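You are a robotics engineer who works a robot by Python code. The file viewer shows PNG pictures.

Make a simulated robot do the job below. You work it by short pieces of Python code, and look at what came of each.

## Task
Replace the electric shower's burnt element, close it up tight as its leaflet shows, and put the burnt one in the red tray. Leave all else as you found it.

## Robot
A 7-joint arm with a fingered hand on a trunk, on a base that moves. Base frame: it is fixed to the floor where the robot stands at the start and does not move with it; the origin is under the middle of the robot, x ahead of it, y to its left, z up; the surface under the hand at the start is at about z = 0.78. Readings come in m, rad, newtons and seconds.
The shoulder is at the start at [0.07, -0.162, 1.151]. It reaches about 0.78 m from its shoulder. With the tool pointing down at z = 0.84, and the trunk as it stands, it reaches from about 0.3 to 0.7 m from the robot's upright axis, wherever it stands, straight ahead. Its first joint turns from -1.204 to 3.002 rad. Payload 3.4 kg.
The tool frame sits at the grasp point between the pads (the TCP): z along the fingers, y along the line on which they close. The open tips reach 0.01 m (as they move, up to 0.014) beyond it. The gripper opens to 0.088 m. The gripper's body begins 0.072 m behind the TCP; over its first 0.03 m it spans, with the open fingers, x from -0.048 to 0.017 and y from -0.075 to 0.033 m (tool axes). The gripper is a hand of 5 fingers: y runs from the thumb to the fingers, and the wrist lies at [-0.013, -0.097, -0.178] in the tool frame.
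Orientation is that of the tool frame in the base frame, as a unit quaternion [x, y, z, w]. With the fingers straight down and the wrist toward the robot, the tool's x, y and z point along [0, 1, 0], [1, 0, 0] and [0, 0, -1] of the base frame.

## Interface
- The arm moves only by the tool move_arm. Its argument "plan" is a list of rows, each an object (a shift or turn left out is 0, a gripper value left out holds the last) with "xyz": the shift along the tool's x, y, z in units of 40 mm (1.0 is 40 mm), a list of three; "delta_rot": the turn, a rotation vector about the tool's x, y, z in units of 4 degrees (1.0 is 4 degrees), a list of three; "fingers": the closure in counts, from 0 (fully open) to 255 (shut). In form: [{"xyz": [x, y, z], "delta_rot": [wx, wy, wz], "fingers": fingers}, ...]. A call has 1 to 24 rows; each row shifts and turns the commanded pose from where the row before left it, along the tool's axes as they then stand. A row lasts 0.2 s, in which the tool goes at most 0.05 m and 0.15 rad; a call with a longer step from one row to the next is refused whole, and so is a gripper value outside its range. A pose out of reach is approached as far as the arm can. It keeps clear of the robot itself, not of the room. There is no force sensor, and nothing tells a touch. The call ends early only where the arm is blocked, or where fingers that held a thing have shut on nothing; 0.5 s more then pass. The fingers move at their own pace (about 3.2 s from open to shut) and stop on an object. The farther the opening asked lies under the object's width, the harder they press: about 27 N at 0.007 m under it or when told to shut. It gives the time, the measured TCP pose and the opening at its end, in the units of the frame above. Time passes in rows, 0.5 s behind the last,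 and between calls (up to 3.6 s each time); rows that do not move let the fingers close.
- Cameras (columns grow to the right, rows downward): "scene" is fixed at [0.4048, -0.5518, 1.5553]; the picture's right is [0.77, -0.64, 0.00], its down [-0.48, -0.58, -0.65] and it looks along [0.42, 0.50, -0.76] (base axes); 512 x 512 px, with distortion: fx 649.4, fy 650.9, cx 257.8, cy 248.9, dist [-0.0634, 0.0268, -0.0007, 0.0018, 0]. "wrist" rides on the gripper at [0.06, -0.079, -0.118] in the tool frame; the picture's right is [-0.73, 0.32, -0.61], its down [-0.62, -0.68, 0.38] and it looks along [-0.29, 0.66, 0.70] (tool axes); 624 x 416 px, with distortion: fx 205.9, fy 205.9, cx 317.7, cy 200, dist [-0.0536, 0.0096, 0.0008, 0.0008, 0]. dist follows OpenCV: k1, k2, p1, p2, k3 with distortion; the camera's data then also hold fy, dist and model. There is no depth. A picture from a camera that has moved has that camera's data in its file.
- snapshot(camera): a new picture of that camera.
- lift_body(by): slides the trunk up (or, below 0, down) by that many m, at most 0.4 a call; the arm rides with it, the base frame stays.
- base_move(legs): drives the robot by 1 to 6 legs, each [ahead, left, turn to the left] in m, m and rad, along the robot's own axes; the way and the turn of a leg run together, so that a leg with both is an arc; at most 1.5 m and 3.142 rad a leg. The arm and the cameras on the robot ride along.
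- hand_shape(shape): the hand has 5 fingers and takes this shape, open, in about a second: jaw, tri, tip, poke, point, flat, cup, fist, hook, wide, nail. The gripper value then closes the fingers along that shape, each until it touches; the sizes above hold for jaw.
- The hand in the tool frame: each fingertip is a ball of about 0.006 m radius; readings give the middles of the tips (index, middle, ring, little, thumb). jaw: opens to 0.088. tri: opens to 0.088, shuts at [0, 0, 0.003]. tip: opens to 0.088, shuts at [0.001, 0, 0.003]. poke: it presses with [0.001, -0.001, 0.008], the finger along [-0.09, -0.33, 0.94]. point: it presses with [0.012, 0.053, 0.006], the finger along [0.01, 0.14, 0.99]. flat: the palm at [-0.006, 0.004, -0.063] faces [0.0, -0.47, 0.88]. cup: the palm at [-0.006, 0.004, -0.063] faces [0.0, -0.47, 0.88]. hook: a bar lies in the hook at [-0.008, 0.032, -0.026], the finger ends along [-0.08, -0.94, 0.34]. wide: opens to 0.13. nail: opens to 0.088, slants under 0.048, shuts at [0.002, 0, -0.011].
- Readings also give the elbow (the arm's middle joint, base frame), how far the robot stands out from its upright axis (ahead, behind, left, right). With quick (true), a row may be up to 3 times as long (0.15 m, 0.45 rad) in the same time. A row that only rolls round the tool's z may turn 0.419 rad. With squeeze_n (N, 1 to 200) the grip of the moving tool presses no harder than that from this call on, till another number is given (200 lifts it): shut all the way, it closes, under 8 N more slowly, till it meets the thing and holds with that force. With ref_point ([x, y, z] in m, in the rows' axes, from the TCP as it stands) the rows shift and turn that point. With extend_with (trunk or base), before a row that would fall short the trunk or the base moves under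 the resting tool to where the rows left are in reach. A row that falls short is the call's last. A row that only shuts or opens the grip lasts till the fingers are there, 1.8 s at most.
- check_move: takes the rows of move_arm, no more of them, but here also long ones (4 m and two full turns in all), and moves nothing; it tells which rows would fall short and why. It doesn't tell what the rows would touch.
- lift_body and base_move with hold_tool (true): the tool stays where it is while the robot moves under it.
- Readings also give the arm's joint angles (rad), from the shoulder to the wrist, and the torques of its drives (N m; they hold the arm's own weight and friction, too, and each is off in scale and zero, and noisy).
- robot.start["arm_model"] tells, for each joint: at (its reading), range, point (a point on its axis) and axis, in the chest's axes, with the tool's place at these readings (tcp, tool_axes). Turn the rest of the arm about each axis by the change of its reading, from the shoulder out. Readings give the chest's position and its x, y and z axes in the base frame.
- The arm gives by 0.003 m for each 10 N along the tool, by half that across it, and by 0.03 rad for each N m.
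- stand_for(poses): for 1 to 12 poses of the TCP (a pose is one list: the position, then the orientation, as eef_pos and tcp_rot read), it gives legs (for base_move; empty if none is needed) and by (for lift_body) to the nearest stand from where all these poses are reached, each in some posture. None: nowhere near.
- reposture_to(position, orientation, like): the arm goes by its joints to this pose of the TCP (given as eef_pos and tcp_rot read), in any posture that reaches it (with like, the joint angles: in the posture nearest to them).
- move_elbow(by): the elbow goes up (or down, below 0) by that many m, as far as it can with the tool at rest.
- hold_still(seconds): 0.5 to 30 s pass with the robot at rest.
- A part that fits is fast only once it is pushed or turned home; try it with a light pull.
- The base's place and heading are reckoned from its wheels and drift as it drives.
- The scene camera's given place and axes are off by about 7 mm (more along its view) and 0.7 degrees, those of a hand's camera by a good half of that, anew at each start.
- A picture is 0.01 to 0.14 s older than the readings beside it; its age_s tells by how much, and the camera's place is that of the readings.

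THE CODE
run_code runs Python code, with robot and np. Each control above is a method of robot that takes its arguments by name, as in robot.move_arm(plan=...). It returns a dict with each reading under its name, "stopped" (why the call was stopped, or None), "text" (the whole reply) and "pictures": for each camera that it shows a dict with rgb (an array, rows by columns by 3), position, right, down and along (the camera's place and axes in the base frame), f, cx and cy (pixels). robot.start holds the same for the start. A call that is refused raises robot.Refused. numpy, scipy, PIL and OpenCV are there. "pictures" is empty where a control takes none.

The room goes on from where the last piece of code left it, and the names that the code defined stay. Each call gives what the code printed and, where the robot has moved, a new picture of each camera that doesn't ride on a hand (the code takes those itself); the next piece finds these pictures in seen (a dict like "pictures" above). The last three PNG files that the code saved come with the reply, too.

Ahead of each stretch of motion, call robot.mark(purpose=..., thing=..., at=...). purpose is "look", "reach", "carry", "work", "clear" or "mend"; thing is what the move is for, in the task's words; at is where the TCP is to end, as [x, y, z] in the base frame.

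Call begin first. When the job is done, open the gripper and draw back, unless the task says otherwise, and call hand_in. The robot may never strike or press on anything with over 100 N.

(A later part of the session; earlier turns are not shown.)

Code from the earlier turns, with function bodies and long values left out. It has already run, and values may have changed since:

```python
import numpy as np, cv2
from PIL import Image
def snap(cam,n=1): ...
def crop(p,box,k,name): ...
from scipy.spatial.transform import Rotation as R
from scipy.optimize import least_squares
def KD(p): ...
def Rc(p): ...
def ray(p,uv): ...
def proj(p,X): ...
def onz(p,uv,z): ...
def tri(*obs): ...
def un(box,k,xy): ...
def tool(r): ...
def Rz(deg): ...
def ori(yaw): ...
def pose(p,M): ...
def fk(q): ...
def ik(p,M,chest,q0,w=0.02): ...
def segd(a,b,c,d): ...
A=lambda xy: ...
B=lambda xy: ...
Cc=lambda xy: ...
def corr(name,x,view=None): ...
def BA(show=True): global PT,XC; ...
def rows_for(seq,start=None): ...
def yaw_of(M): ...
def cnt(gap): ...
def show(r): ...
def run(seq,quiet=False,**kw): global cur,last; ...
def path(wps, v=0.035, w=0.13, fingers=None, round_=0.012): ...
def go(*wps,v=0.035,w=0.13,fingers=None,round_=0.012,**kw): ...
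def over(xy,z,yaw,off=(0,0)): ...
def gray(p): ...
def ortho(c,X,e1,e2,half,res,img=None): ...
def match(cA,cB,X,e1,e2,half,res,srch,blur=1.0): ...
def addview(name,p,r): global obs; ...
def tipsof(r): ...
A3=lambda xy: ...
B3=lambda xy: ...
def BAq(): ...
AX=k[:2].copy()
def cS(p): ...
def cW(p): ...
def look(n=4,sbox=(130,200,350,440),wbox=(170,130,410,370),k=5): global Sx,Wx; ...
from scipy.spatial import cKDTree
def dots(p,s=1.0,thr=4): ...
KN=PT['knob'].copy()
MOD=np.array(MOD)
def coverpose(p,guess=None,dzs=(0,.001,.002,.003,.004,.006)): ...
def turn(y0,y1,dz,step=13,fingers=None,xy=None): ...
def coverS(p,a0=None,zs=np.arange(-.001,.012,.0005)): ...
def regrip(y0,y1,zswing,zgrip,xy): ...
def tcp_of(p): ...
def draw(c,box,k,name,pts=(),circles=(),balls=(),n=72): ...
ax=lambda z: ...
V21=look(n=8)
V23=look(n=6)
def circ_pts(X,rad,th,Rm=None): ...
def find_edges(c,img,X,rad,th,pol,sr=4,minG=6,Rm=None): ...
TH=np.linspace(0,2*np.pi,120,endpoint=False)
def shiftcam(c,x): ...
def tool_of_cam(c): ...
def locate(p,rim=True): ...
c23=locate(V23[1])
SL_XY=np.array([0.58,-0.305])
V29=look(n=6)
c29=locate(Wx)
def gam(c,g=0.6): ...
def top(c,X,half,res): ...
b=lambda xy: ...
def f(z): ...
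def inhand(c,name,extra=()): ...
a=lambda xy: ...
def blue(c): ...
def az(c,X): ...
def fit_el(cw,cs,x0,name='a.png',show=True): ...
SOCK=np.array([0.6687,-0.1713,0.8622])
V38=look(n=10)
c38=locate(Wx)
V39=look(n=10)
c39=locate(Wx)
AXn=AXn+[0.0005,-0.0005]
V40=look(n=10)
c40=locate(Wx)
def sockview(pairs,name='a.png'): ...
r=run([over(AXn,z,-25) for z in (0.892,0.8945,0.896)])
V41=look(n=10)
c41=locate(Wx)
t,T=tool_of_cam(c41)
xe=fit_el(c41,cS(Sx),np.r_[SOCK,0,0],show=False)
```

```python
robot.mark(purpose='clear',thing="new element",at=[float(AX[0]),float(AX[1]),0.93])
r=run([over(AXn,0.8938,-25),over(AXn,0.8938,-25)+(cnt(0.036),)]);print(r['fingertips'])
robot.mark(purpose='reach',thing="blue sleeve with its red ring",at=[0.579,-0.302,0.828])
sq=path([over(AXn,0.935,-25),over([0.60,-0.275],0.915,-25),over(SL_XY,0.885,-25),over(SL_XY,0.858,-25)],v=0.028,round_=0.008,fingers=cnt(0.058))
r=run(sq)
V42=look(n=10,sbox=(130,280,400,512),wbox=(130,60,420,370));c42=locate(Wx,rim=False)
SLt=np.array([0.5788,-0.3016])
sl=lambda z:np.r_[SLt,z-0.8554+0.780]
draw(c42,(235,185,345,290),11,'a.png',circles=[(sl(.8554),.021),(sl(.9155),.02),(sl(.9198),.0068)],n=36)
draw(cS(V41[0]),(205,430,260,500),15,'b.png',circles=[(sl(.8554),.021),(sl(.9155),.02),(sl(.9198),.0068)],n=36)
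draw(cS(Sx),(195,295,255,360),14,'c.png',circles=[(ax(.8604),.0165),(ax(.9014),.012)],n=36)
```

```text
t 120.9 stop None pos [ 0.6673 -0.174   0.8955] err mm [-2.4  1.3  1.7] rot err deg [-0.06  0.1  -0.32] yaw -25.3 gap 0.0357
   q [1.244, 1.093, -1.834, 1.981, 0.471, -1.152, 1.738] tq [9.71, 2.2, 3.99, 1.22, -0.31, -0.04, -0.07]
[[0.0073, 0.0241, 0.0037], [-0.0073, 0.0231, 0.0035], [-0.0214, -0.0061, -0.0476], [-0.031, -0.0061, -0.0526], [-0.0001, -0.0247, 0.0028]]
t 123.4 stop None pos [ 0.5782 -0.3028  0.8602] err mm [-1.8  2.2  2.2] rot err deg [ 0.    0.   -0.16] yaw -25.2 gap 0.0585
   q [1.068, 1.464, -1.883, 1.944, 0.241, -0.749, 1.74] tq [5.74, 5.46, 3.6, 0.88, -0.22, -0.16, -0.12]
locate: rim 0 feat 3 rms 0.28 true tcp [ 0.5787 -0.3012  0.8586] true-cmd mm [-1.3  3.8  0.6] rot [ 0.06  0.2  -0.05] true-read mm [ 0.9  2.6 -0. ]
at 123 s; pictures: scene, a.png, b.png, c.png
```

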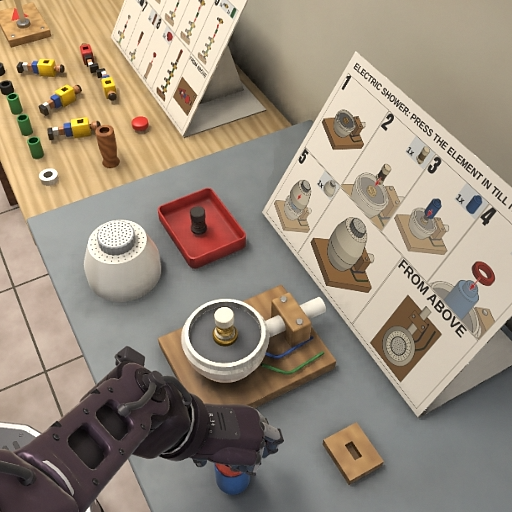

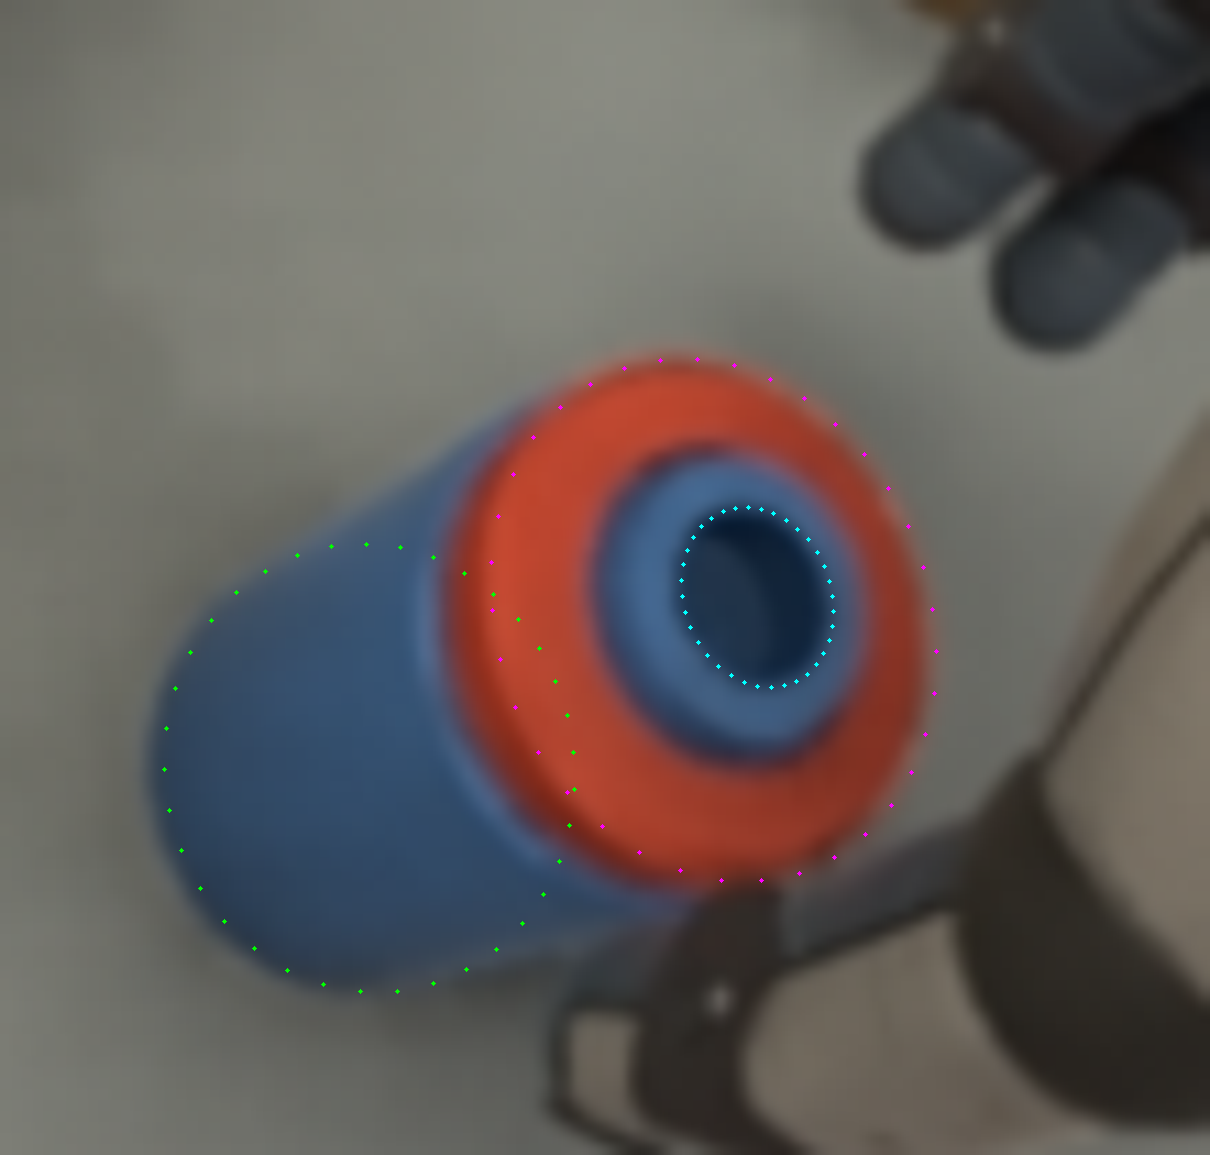

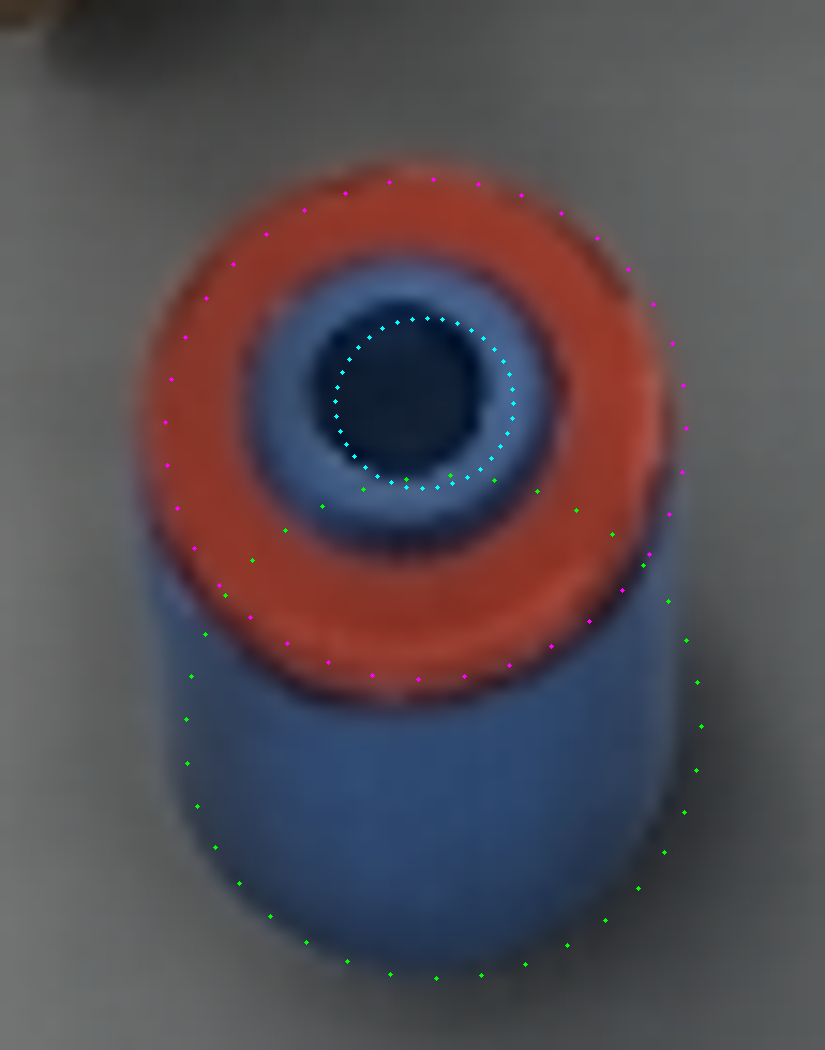

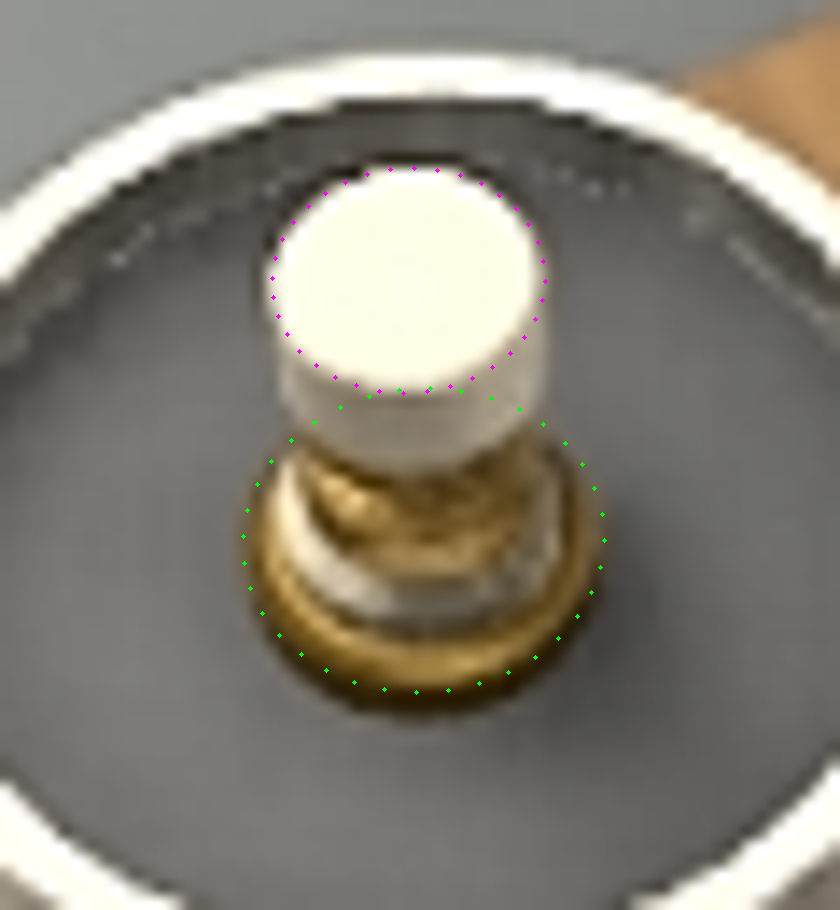

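```python
SLc=SL_XY+[-0.0007,0.0012]
sq=path([over(SLc,0.826,-25)],v=0.012,fingers=cnt(0.054))
r=run(sq+[sq[-1],sq[-1][:2]+(cnt(0.033),)],squeeze_n=18);print(r['fingertips'])
V43=look(n=4,sbox=(130,280,400,512),wbox=(130,60,420,370))
if 0.0325<r['finger_gap']<0.042:
    robot.mark(purpose='carry',thing="blue sleeve with its red ring",at=[float(AX[0]),float(AX[1]),0.9038])
    AXs=AX+[0.0008,-0.0040]
    sq=path([over(SLc,0.90,-25),over([0.60,-0.27],0.955,-25),over(AXs+[-0.006,-0.01],0.972,-25),over(AXs,0.956,-25)],v=0.028,round_=0.010)
    r=run(sq);print(r['fingertips'])
    V44=look(n=10);c44=locate(Wx)
```

```text
t 126.1 stop None pos [ 0.5765 -0.3016  0.8289] err mm [-2.8  2.2  2.9] rot err deg [ 0.    0.   -0.32] yaw -25.3 gap 0.0332
   q [1.066, 1.388, -1.979, 1.862, 0.127, -0.723, 1.885] tq [6.25, 5.31, 3.25, 0.51, -0.21, -0.11, -0.07]
[[0.0077, 0.024, 0.0024], [-0.0071, 0.0228, 0.002], [-0.022, -0.0063, -0.0517], [-0.0299, -0.006, -0.056], [0.0001, -0.0235, 0.0025]]
t 128.8 stop None pos [ 0.6676 -0.1746  0.9568] err mm [-1.9  0.9  0.8] rot err deg [-0.06  0.1  -0.32] yaw -25.3 gap 0.035
   q [1.363, 1.161, -1.77, 2.096, 0.618, -1.257, 1.632] tq [9.13, 1.47, 4.32, 0.96, -0.47, -0.09, -0.07]
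[[0.0076, 0.0238, 0.0032], [-0.0071, 0.0228, 0.002], [-0.0216, -0.0036, -0.055], [-0.0314, -0.0052, -0.0588], [0.0001, -0.0235, 0.0025]]
locate: rim 92 feat 16 rms 0.25 true tcp [ 0.6688 -0.1725  0.9578] true-cmd mm [-0.7  3.   1.8] rot [-0.15  0.36 -0.31] true-read mm [-0.2  1.2  0.7]
at 129 s; pictures: scene, look.png
```

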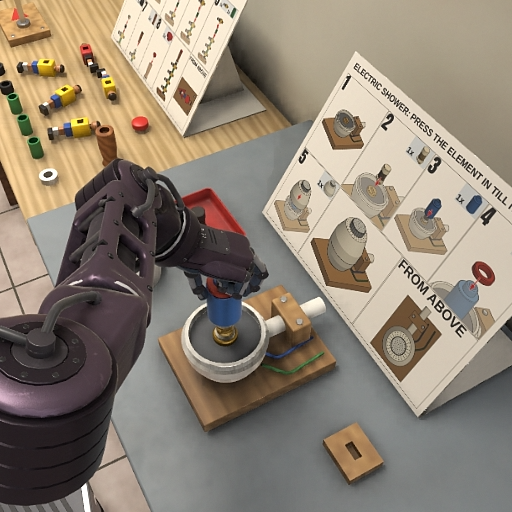

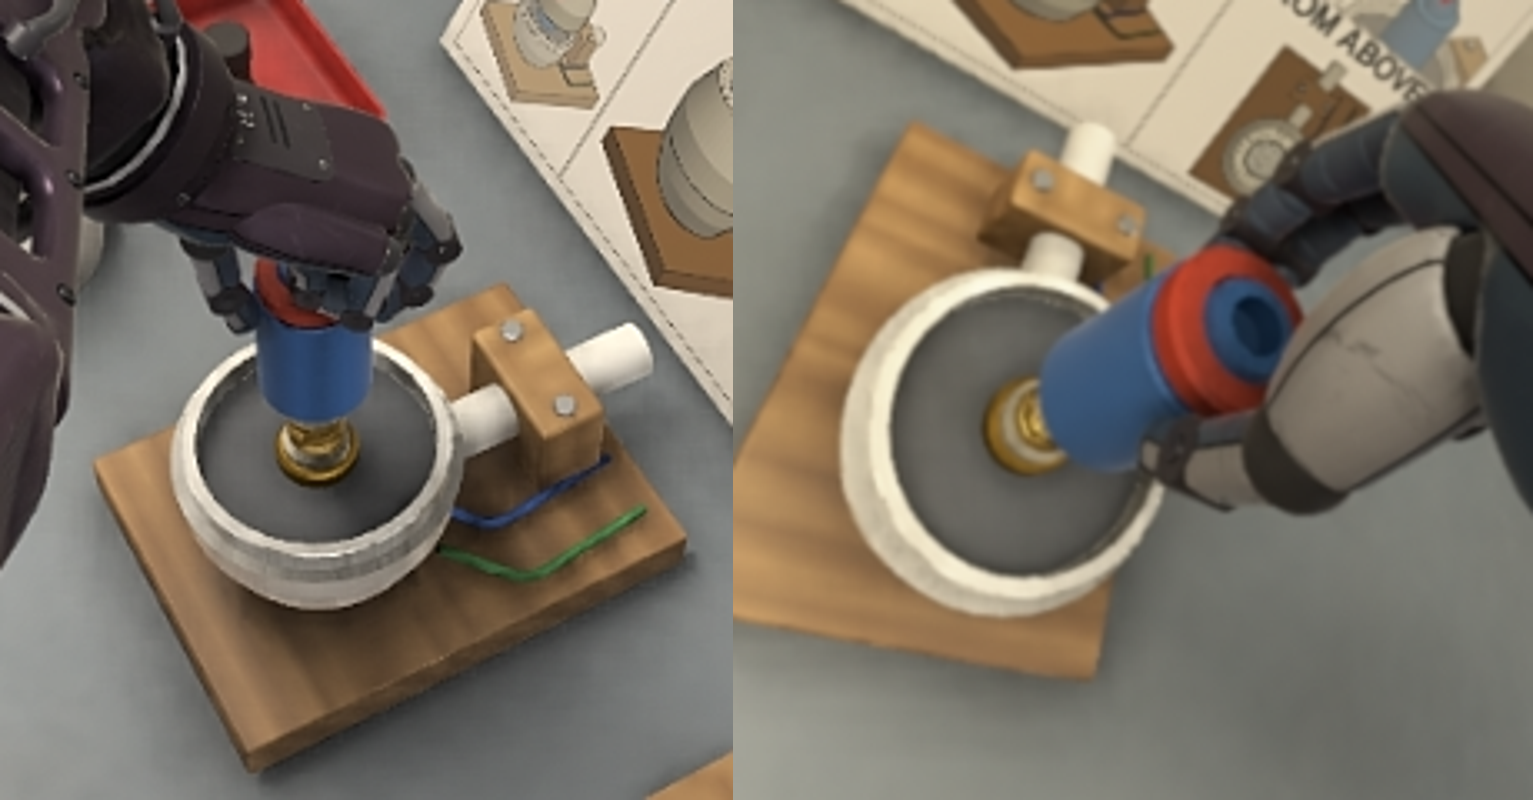

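```python
def bl(c): f=c['rgb'].astype(np.float32);return (f[...,2]-f[...,0])/(f.sum(2)+30)*300
def fit_sl(cw,cs,x0,show=True):
    x=np.array(x0,float)
    arc=lambda c,a,b,n=31:az(c,x[:3])+np.radians(np.linspace(a,b,n))
    sets=[(cw,bl(cw),0,.021,arc(cw,-80,70),-1),(cs,bl(cs),0,.021,arc(cs,-85,85),-1),(cw,blue(cw),.0644,.0068,arc(cw,0,350),1)]
    Rm=lambda x:R.from_rotvec([x[3],x[4],0]).as_matrix()
    for sr in (3,2,1.5):
        E=[find_edges(c,im,x[:3]+Rm(x)@[0,0,h],r_,th,pol,sr,4,Rm(x)) for c,im,h,r_,th,pol in sets]
        parts=lambda x:[((proj(c,circ_pts(x[:3]+Rm(x)@[0,0,h],r_,th,Rm(x)))-e)*n).sum(1)[ok] for (c,im,h,r_,th,pol),(e,n,ok) in zip(sets,E)]
        s=least_squares(lambda x:np.concatenate(parts(x)+[x[3:5]*5]),x,x_scale=[.001]*3+[.02]*2,loss='cauchy',f_scale=.4);x=s.x
    print('sleeve mouth',x[:3],'off axis mm',np.round((x[:2]-SOCK[:2])*1e3,2),'tilt deg',np.round(np.degrees(x[3:5]),1),'n',[len(p) for p in parts(x)],'sd %.2f'%s.fun.std())
    circ=[(x[:3]+Rm(x)@[0,0,h],r_,Rm(x)) for h,r_ in [(0,.021),(.0601,.02),(.0644,.0068)]]
    if show:
        draw(cw,(245,190,350,290),10,'a.png',circles=circ,n=36);draw(cs,(195,265,255,360),11,'b.png',circles=circ,n=36)
    return x
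x0=fit_sl(c23,cS(V23[0]),np.r_[ax(.8554),0,0],show=False)
t,T=tool_of_cam(c44);xs=fit_sl(c44,cS(V44[0]),np.r_[t+T@[0,0,.048],0,0]);print(T.T@(xs[:3]-t))
```

```text
sleeve mouth [ 0.6692 -0.1718  0.8547] off axis mm [ 0.45 -0.47] tilt deg [ 0.2 -0.1] n [31, 31, 31] sd 0.18
sleeve mouth [ 0.6685 -0.1726  0.9087] off axis mm [-0.22 -1.32] tilt deg [0.6 1.4] n [31, 31, 31] sd 0.23
[-0.    -0.     0.049]
at 129 s; pictures: a.png, b.png
```

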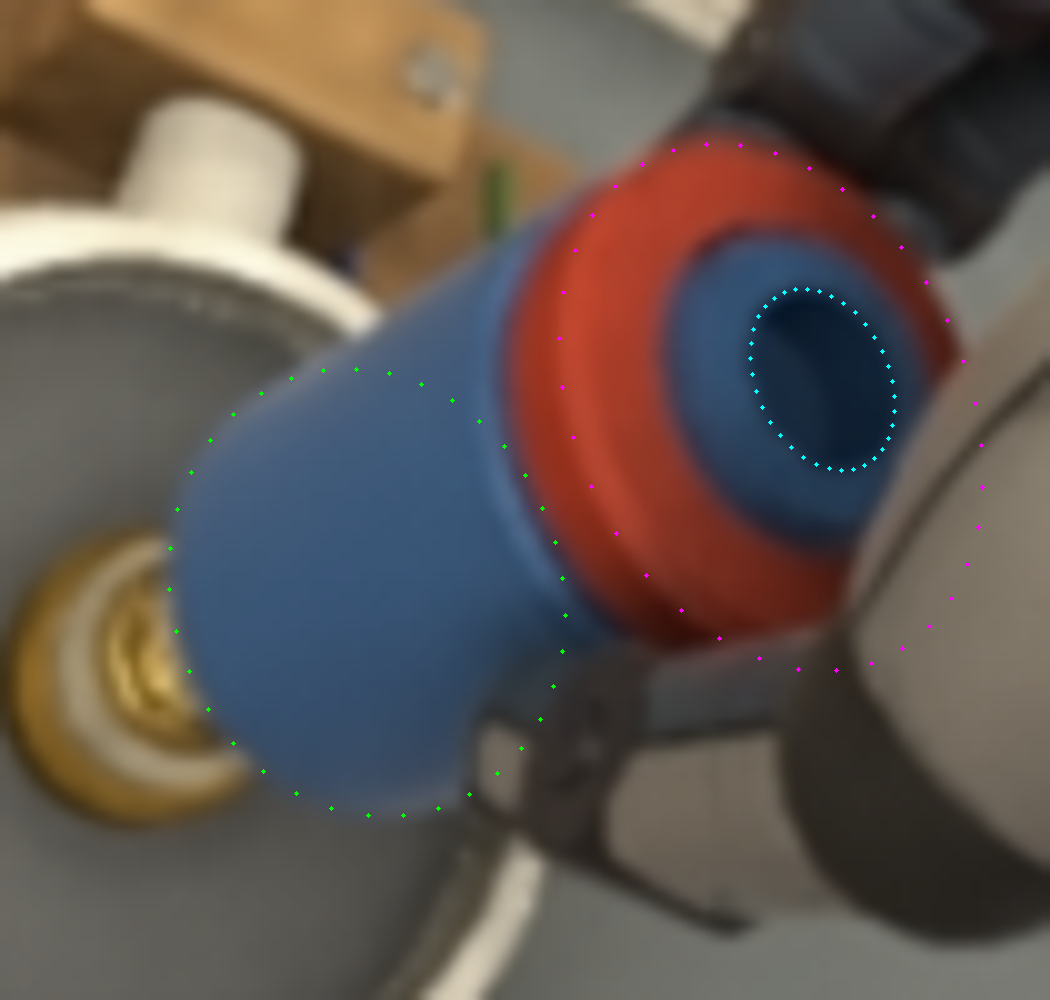

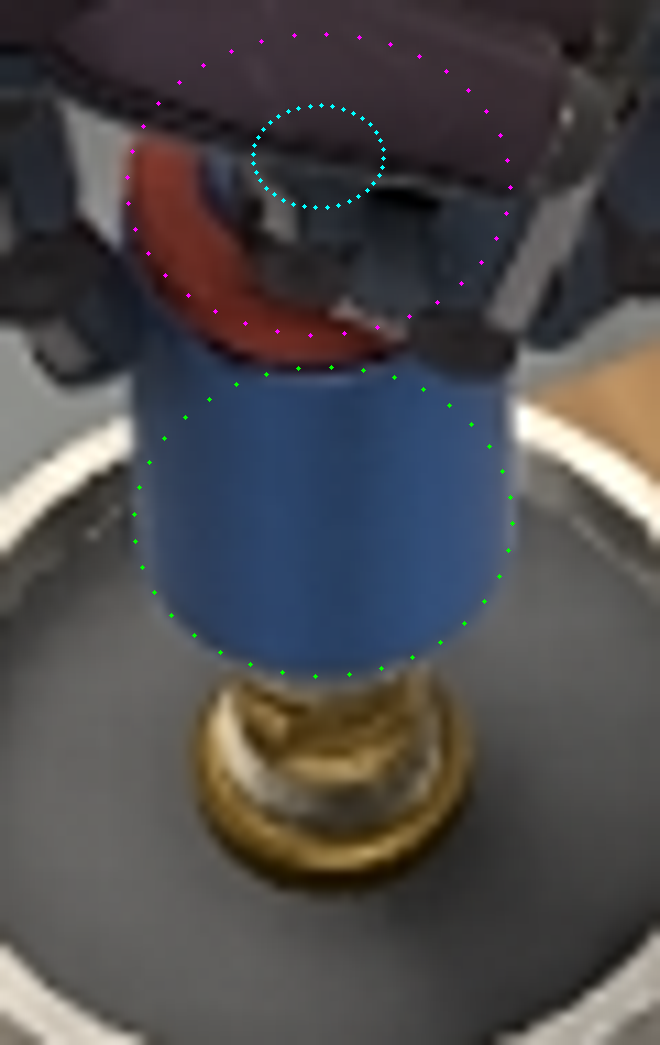

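```python
AXs=AXs+[0.0005,0.0004]
r=run([over(AXs,z,-25) for z in (0.952,0.945,0.936,0.926,0.918,0.9125)])
V45=look(n=10);c45=locate(Wx)
t,T=tool_of_cam(c45);xs=fit_sl(c45,cS(Sx),np.r_[t+T@[0,0,.049],0,0]);print(T.T@(xs[:3]-t))
```

```text
t 130.2 stop None pos [ 0.6686 -0.1737  0.9143] err mm [-1.4  1.4  1.8] rot err deg [ 0.    0.   -0.32] yaw -25.3 gap 0.0351
   q [1.258, 1.117, -1.789, 2.021, 0.513, -1.19, 1.696] tq [9.26, 2.56, 3.93, 0.86, -0.42, 0.07, -0.04]
locate: rim 85 feat 12 rms 0.32 true tcp [ 0.6685 -0.1713  0.9148] true-cmd mm [-1.5  3.8  2.3] rot [-0.11  0.29 -0.24] true-read mm [-0.9  2.1  0.6]
sleeve mouth [ 0.6685 -0.1712  0.8657] off axis mm [-0.18  0.11] tilt deg [0.4 1. ] n [31, 31, 31] sd 0.34
[0.0003 0.0002 0.0491]
at 130 s; pictures: scene, look.png, a.png, b.png
```

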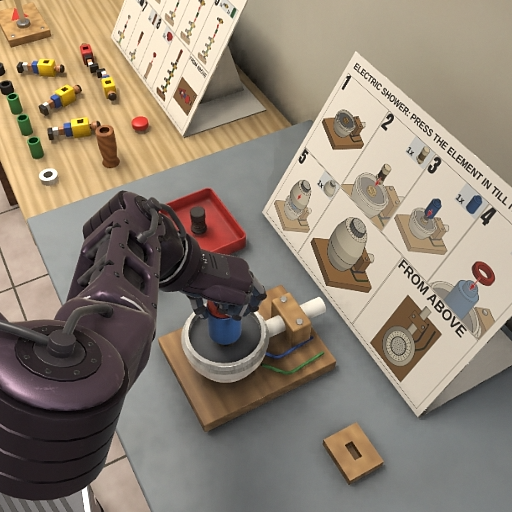

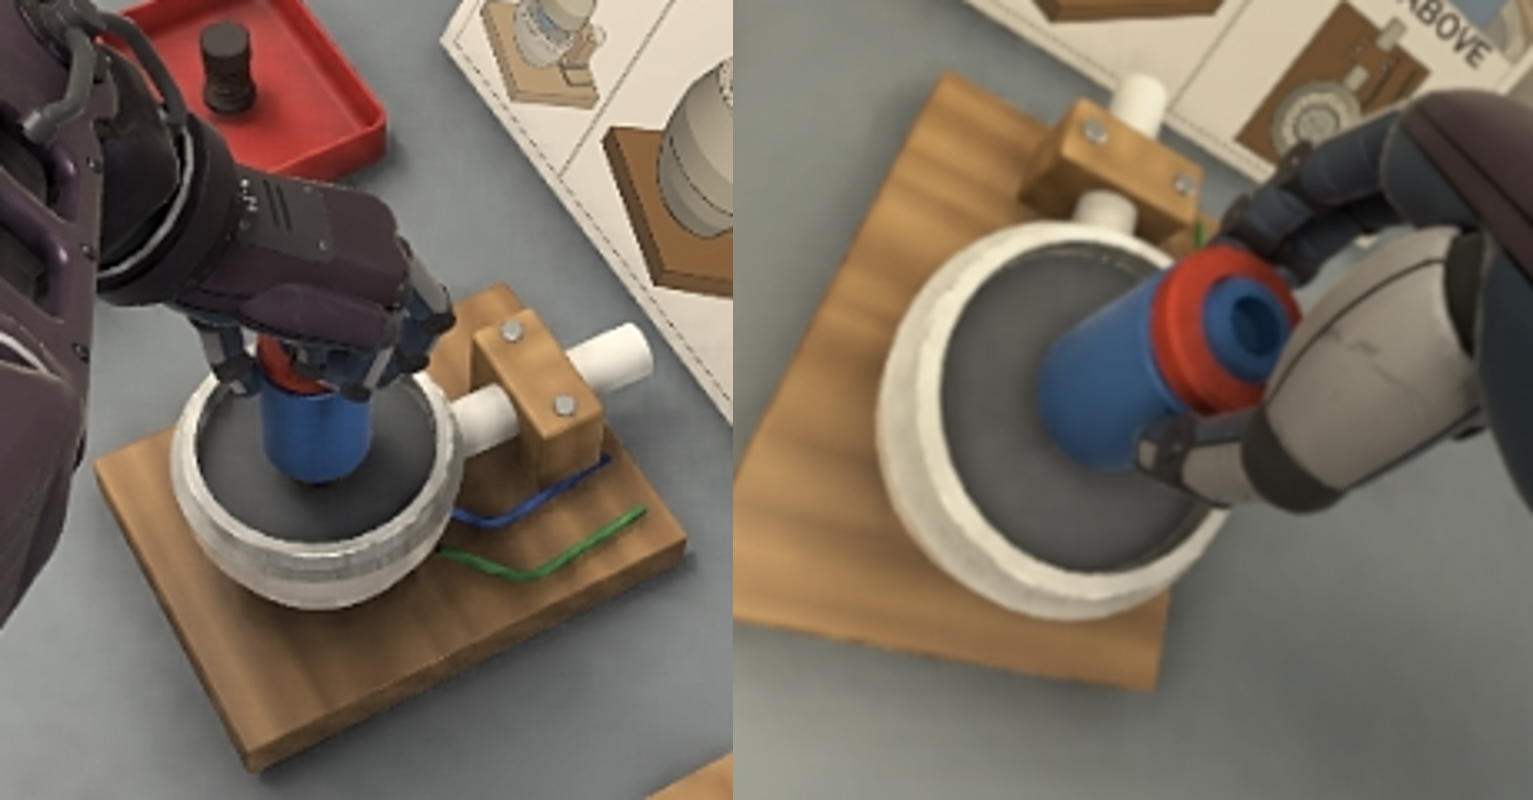

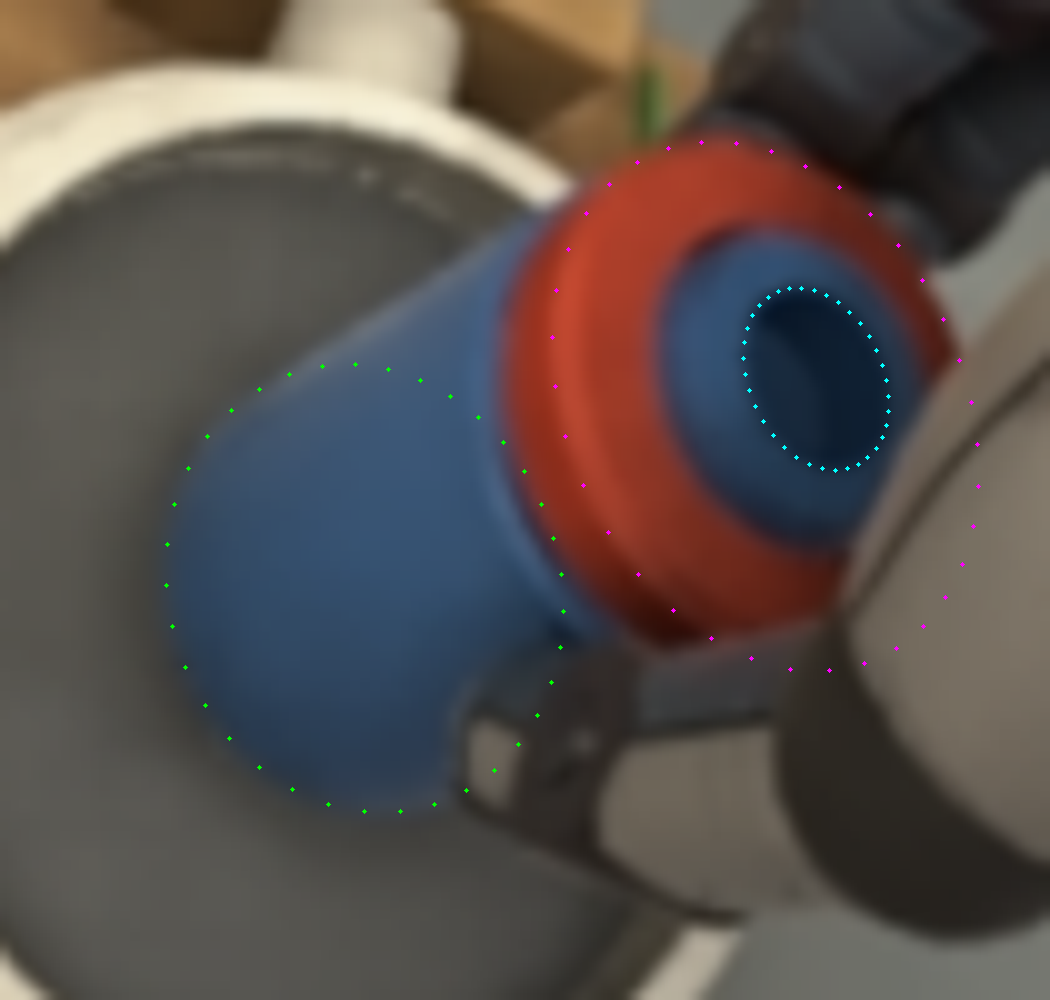

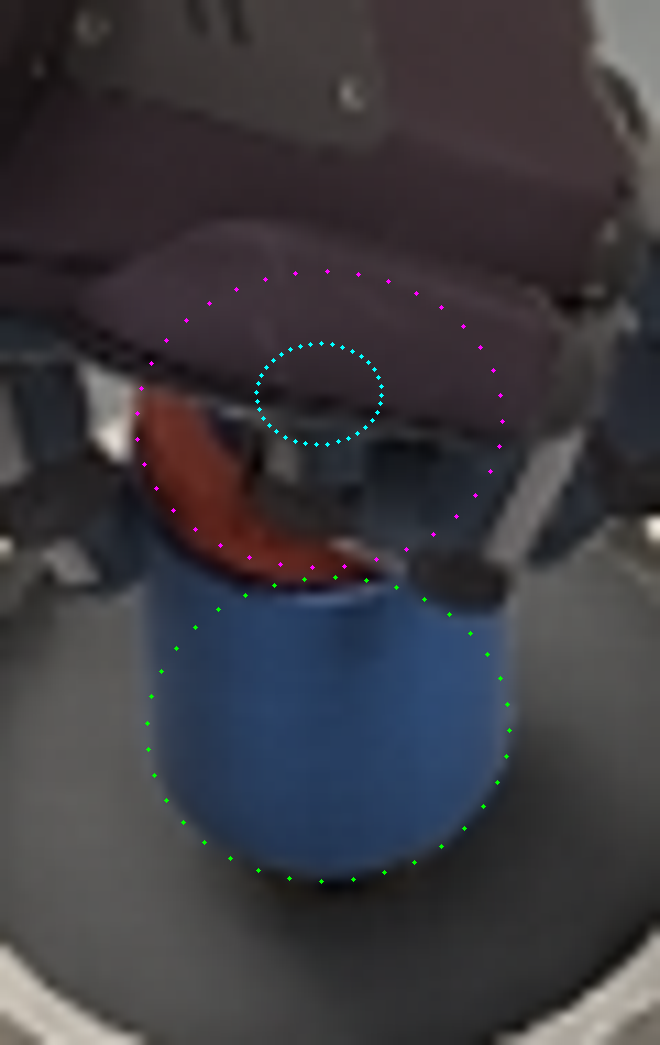

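```python
AXs=AXs+[0.0003,-0.0004]
r=run([over(AXs,z,-25) for z in (0.910,0.9065,0.903,0.9005,0.899)])
V46=look(n=10);c46=locate(Wx)
t,T=tool_of_cam(c46);xs=fit_sl(c46,cS(Sx),np.r_[t+T@[0,0,.049],0,0],show=False);print(T.T@(xs[:3]-t))
```

```text
t 131.4 stop None pos [ 0.6685 -0.1748  0.9038] err mm [-1.8  0.7  4.8] rot err deg [-0.22  0.13 -0.16] yaw -25.2 gap 0.0351
   q [1.23, 1.103, -1.791, 1.993, 0.487, -1.171, 1.71] tq [8.5, 2.6, 4.18, 0.56, -0.16, 0.14, -0.05]
locate: rim 88 feat 13 rms 0.29 true tcp [ 0.6692 -0.1719  0.9035] true-cmd mm [-1.1  3.6  4.5] rot [-0.16  0.21 -0.25] true-read mm [0.6 0.9 0.7]
sleeve mouth [ 0.6699 -0.1723  0.8546] off axis mm [ 1.16 -1.01] tilt deg [ 0.5 -0. ] n [31, 31, 31] sd 0.25
[0.0001 0.0009 0.0488]
at 131 s; pictures: scene, look.png
```

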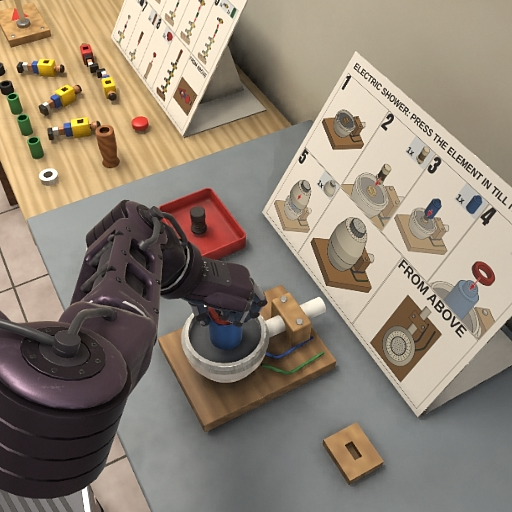

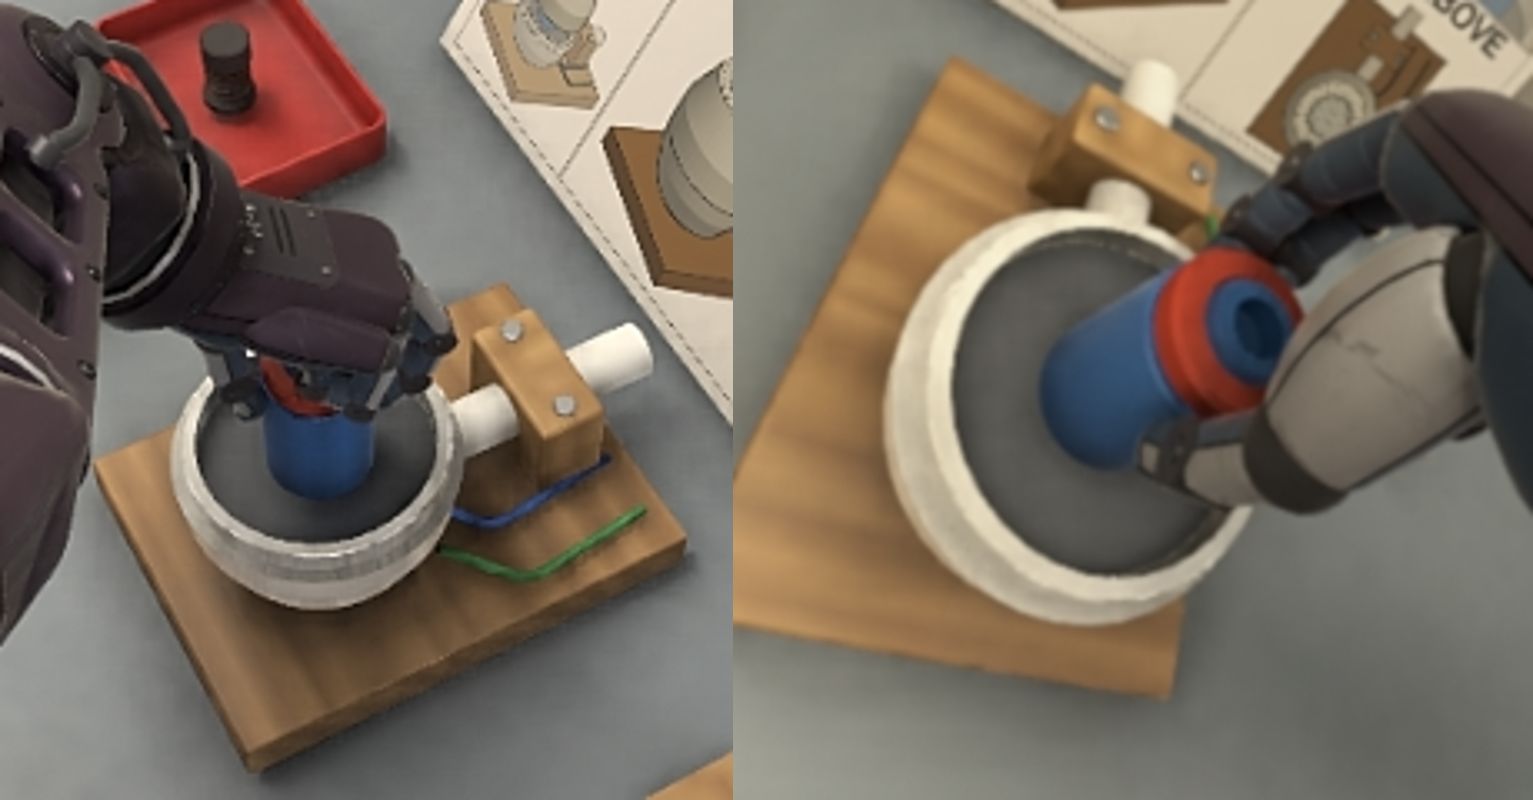

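```python
def coverfit(cams,guess,a0=None,rng_=0.004,zfix=None,step=0.001,dzs=(0,)):
    Ds=[dots(c,1.0 if c['f']<400 else .9) for c in cams];Ts=[cKDTree(D) for D in Ds];g=np.array(guess,float);cand=[]
    gr=np.arange(-rng_,rng_+1e-9,step);sh=np.array([[a,b,d] for a in gr for b in gr for d in dzs])
    for a in (np.arange(0,60,2.) if a0 is None else a0+np.arange(-6,6.1,2)):
        X=(g+MOD@Rz(a).T)[None]+sh[:,None];d,_=Ts[0].query(proj(cams[0],X.reshape(-1,3)))
        sc=np.minimum(d,2. if cams[0]['f']<400 else 1.3).reshape(len(sh),-1).mean(1);i=sc.argmin();cand.append((sc[i],*sh[i],a))
    best=None
    for cd in sorted(cand)[:5]:
        x=np.r_[cd[1:4],0,0,cd[4]]
        F=lambda x,c:proj(c,g+x[:3]+MOD@(R.from_rotvec([x[3],x[4],0]).as_matrix()@Rz(x[5])).T)
        for it,th in enumerate((2,1.5,1.3,1,.8)):
            use=range(1) if it<2 else range(len(cams))
            m=[(k,)+Ts[k].query(F(x,cams[k])) for k in use]
            x=least_squares(lambda x:np.concatenate([(F(x,cams[k])[d<th]-Ds[k][i[d<th]]).ravel() for k,d,i in m]+[x[3:5]*(3 if zfix is None else 1e3),[0 if zfix is None else x[2]*1e5]]),x,x_scale=[.001]*3+[.01,.01,1]).x
        ns=[int((Ts[k].query(F(x,cams[k]))[0]<.7).sum()) for k in range(len(cams))]
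        if best is None or sum(ns)>sum(best[0]):best=(ns,x)
    ns,x=best;topc=g+x[:3];bot=topc+R.from_rotvec([x[3],x[4],0]).apply([0,0,-.087])
    print('cover n',ns,'top',topc,'rel mm',np.round((topc-KN)*1e3,2),'rim rel mm',np.round((bot[:2]-KN[:2])*1e3,2),'tilt',np.round(np.degrees(x[3:5]),2),'turn %.1f'%(x[5]%60));return topc,x,bot
CV,xc,_=coverfit([cS(V42[0])],[0.644,0.063,0.867],zfix=True,rng_=0.005)
robot.mark(purpose='clear',thing="blue sleeve with its red ring",at=[float(AX[0]),float(AX[1]),0.95])
AXs=AXs+[-0.0006,0.0005]
r=run([over(AXs,0.9008,-25),over(AXs,0.9008,-25),over(AXs,0.9008,-25)+(cnt(0.056),)]);print(r['fingertips'])
CVc=CV[:2]+[0.001,-0.003]
sq=path([over(AXs,0.955,-25),over([0.655,-0.05],0.95,15),over(CVc,0.925,55),over(CVc,0.892,60)],v=0.03,round_=0.008,fingers=cnt(0.070))
print(robot.check_move(plan=rows_for(sq+[over(CVc,0.86,60)]))['text'])
```

```text
cover n [96] top [0.6477 0.0593 0.867 ] rel mm [-21.   230.81 -75.37] rim rel mm [-21.01 230.81] tilt [-0.  0.] turn 42.0
t 133.2 stop None pos [ 0.6681 -0.1729  0.9023] err mm [-1.6  2.1  1.5] rot err deg [-0.28  0.23 -0.16] yaw -25.2 gap 0.0564
   q [1.229, 1.103, -1.791, 1.997, 0.485, -1.173, 1.712] tq [9.38, 2.06, 4.06, 0.89, -0.33, -0.08, -0.15]
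[[0.0079, 0.0345, 0.003], [-0.0073, 0.0335, 0.003], [-0.021, -0.0052, -0.048], [-0.031, -0.0065, -0.053], [-0.0001, -0.0355, 0.0028]]
every row is in reach
fingertips at the last pose, as now bent (base frame): [[0.658, 0.091, 0.859], [0.671, 0.084, 0.859], [0.663, 0.043, 0.91], [0.671, 0.036, 0.915], [0.63, 0.028, 0.859]]
at 133 s; pictures: scene
```

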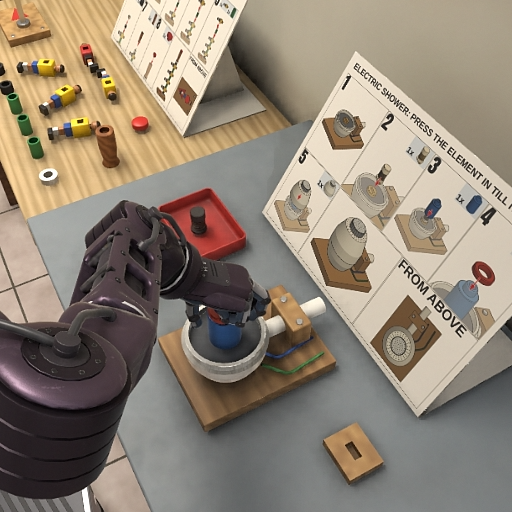

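```python
robot.mark(purpose='reach',thing="electric shower's cover",at=[float(CV[0]),float(CV[1]),0.862])
CVc=CV[:2]+[0.0,-0.002]
r=run(path([over(AXs,0.955,-25),over([0.655,-0.05],0.95,10),over(CVc,0.925,38),over(CVc,0.892,40)],v=0.03,round_=0.008,fingers=cnt(0.070)))
V47=look(n=8,sbox=(30,160,350,440),wbox=(130,130,450,416));c47=cW(Wx);t,T=tool_of_cam(c47)
cv_,xc,_=coverfit([c47],CV,a0=42,dzs=(-.002,0,.002));print('tcp',t,'cover-tcp mm',(cv_-t)*1e3)
a_=np.array(Image.fromarray(V21[0]['rgb']).crop((195,285,255,355)).resize((720,840),Image.BICUBIC));b_=np.array(Image.fromarray(Sx['rgb']).crop((195,285,255,355)).resize((720,840),Image.BICUBIC))
Image.fromarray(np.hstack([a_,b_])).save('a.png')
```

```text
t 136.4 stop None pos [0.6459 0.0584 0.8949] err mm [-1.8  1.1  2.9] rot err deg [ 0.    0.   -0.16] yaw 39.8 gap 0.0701
   q [1.29, 0.71, -1.897, 1.976, 0.565, -0.768, 1.025] tq [12.1, 1.49, 4.23, 1.16, -0.11, 0.4, -0.13]
cover n [83] top [0.6455 0.0586 0.8675] rel mm [-23.22 230.12 -74.83] rim rel mm [-23.87 230.27] tilt [0.1  0.43] turn 42.2
tcp [0.6471 0.0598 0.8934] cover-tcp mm [ -1.5717  -1.213  -25.8284]
at 136 s; pictures: scene, look.png, a.png
```

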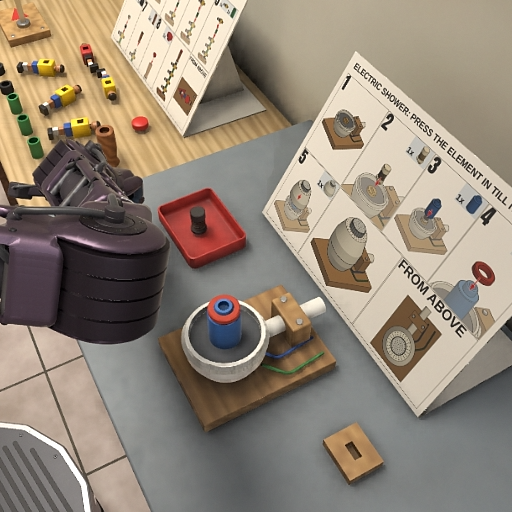

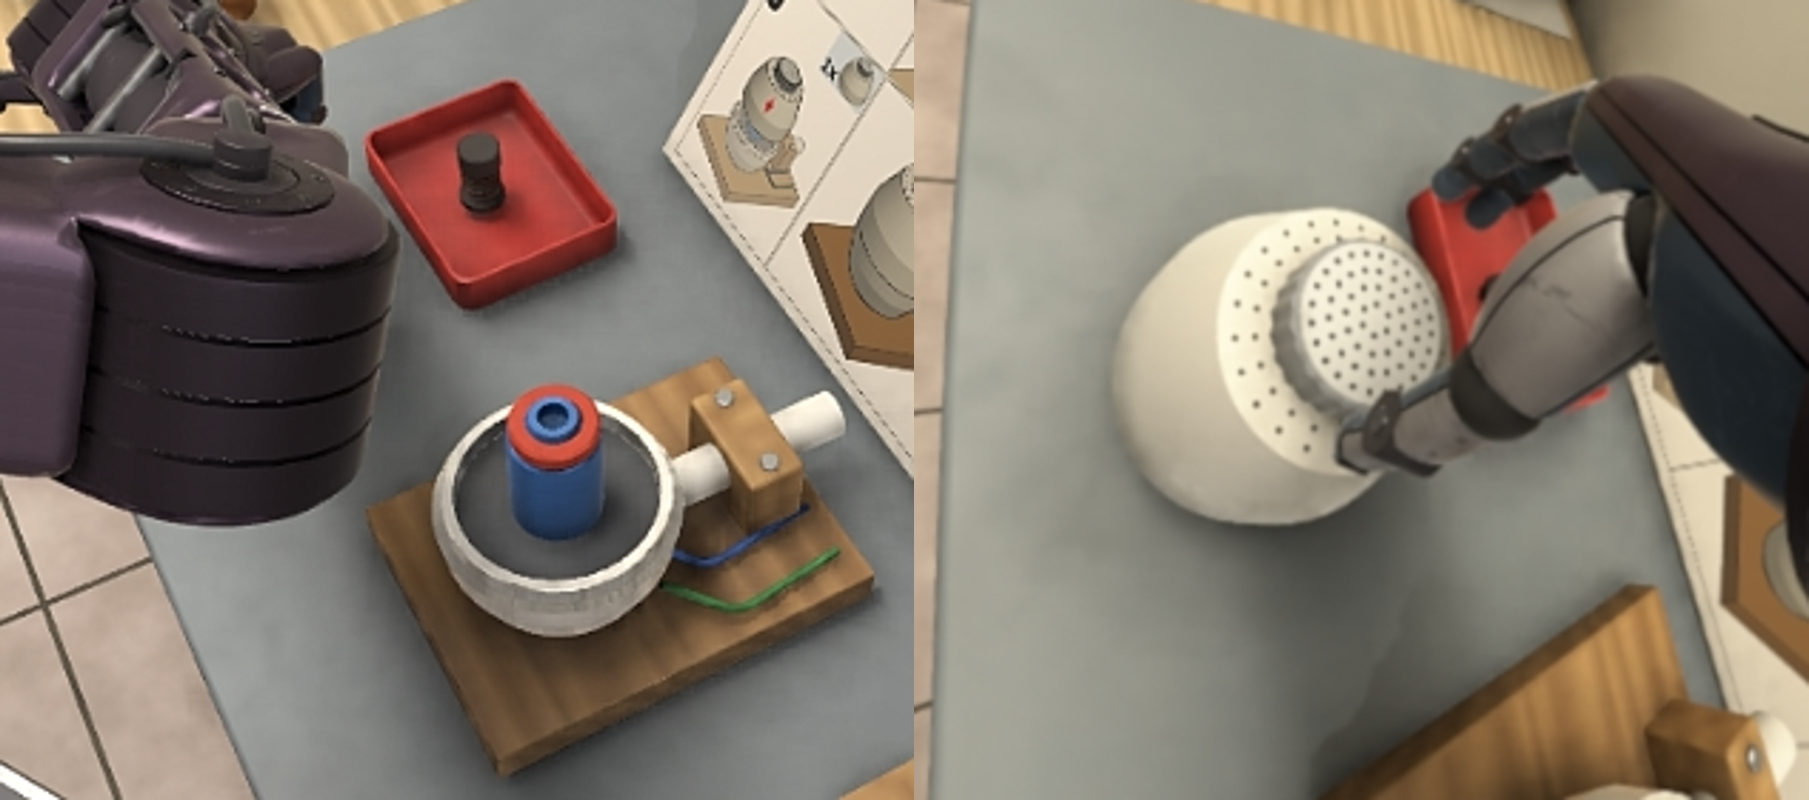

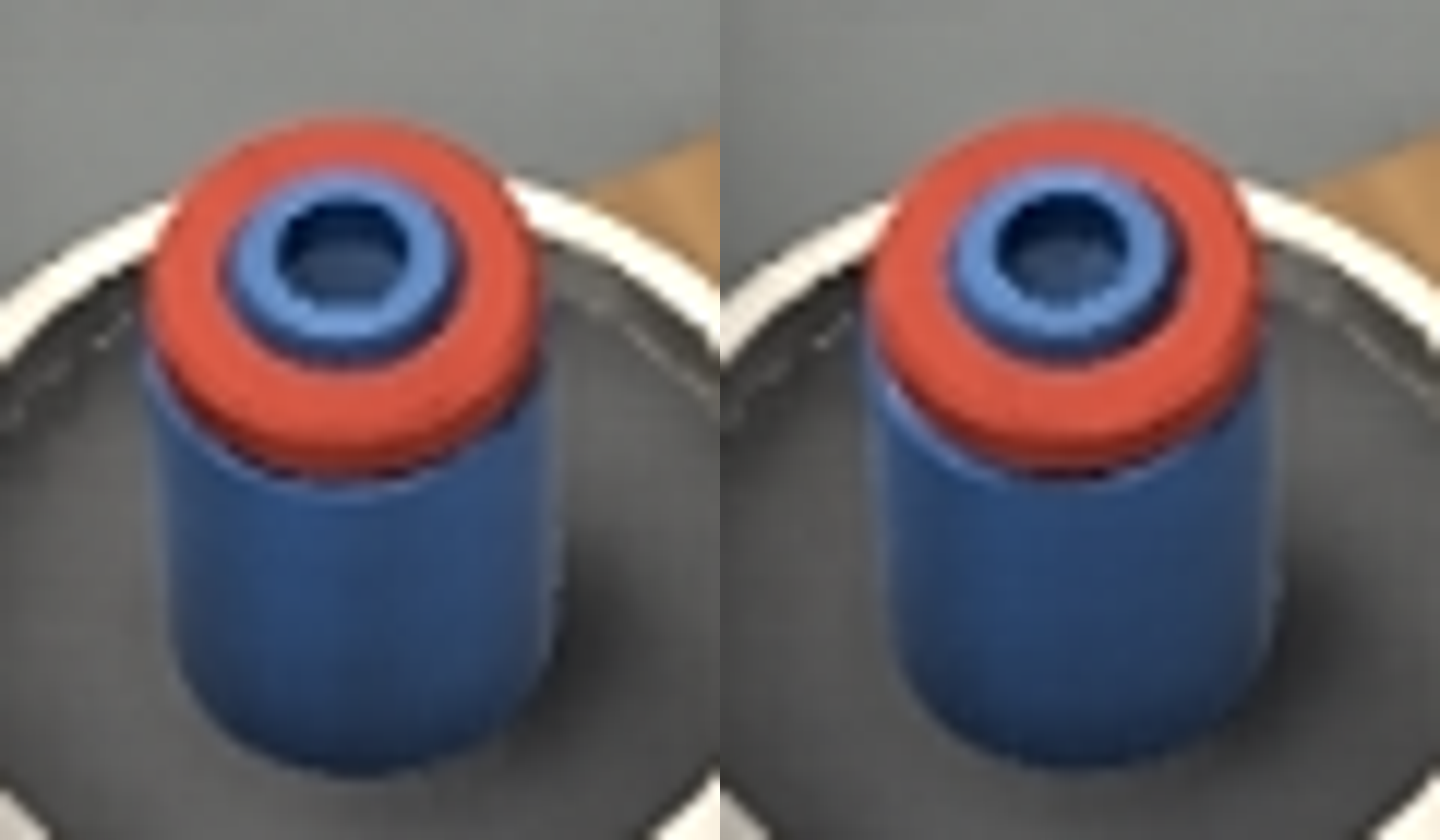

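```python
CVc=CVc+[-0.0014,-0.0011]
sq=path([over(CVc,0.861,40)],v=0.012,fingers=cnt(0.066))
r=run(sq+[sq[-1],sq[-1][:2]+(255,)],squeeze_n=27);print(r['fingertips'])
V48=look(n=4);c48=cW(Wx);t,T=tool_of_cam(c48);cv_,xc,_=coverfit([c48],t+[0,0,.005],a0=42,dzs=(-.002,0,.002));print('cover-tcp mm',(cv_-t)*1e3)
AXk=AX+[0.0003,-0.0035]
if 0.036<r['finger_gap']<0.046 and (cv_-t)[2]>0.003:
    robot.mark(purpose='carry',thing="electric shower's cover",at=[float(AX[0]),float(AX[1]),0.948])
    sq=path([over(CVc,0.95,50),over([0.655,-0.03],1.028,75),over(AXk,1.03,112),over(AXk,1.012,116)],v=0.03,round_=0.012)
    r=run(sq)
    V49=look(n=6,sbox=(130,160,350,440));c49=cW(Wx);t,T=tool_of_cam(c49);cv_,xc,_=coverfit([c49],t+[0,0,.005],a0=42+76,dzs=(-.002,0,.002));print('cover-tcp mm',(cv_-t)*1e3)
```

```text
t 139.3 stop None pos [0.6454 0.0567 0.8636] err mm [-0.9  0.5  2.6] rot err deg [ 0.    0.   -0.21] yaw 39.8 gap 0.039
   q [1.227, 0.689, -1.92, 1.915, 0.48, -0.723, 1.061] tq [11.25, 1.38, 4.18, 1.76, -0.18, 0.27, -0.07]
[[0.007, 0.026, 0.0039], [-0.0069, 0.0267, 0.0029], [-0.0208, -0.0058, -0.051], [-0.0301, -0.0062, -0.0558], [0.0, -0.0316, 0.0029]]
cover n [73] top [0.6427 0.0544 0.8694] rel mm [-26.04 225.93 -72.99] rim rel mm [-26.12 226.06] tilt [0.09 0.05] turn 41.3
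cover-tcp mm [-1.5149 -2.2138  4.6102]
t 142.6 stop None pos [ 0.6691 -0.1745  1.0135] err mm [0.1 0.5 1.5] rot err deg [-0.05  0.22 -0.23] yaw 115.8 gap 0.0389
   q [1.716, 0.93, -2.068, 1.262, 2.421, -1.41, -1.908] tq [12.63, -1.35, 4.14, -0.75, 0.55, -0.19, -0.08]
cover n [72] top [ 0.6695 -0.1771  1.0179] rel mm [ 0.83 -5.57 75.54] rim rel mm [-0.56 -6.22] tilt [-0.43  0.92] turn 57.9
cover-tcp mm [ 1.8877 -1.9378  4.4962]
at 143 s; pictures: scene, look.png
```

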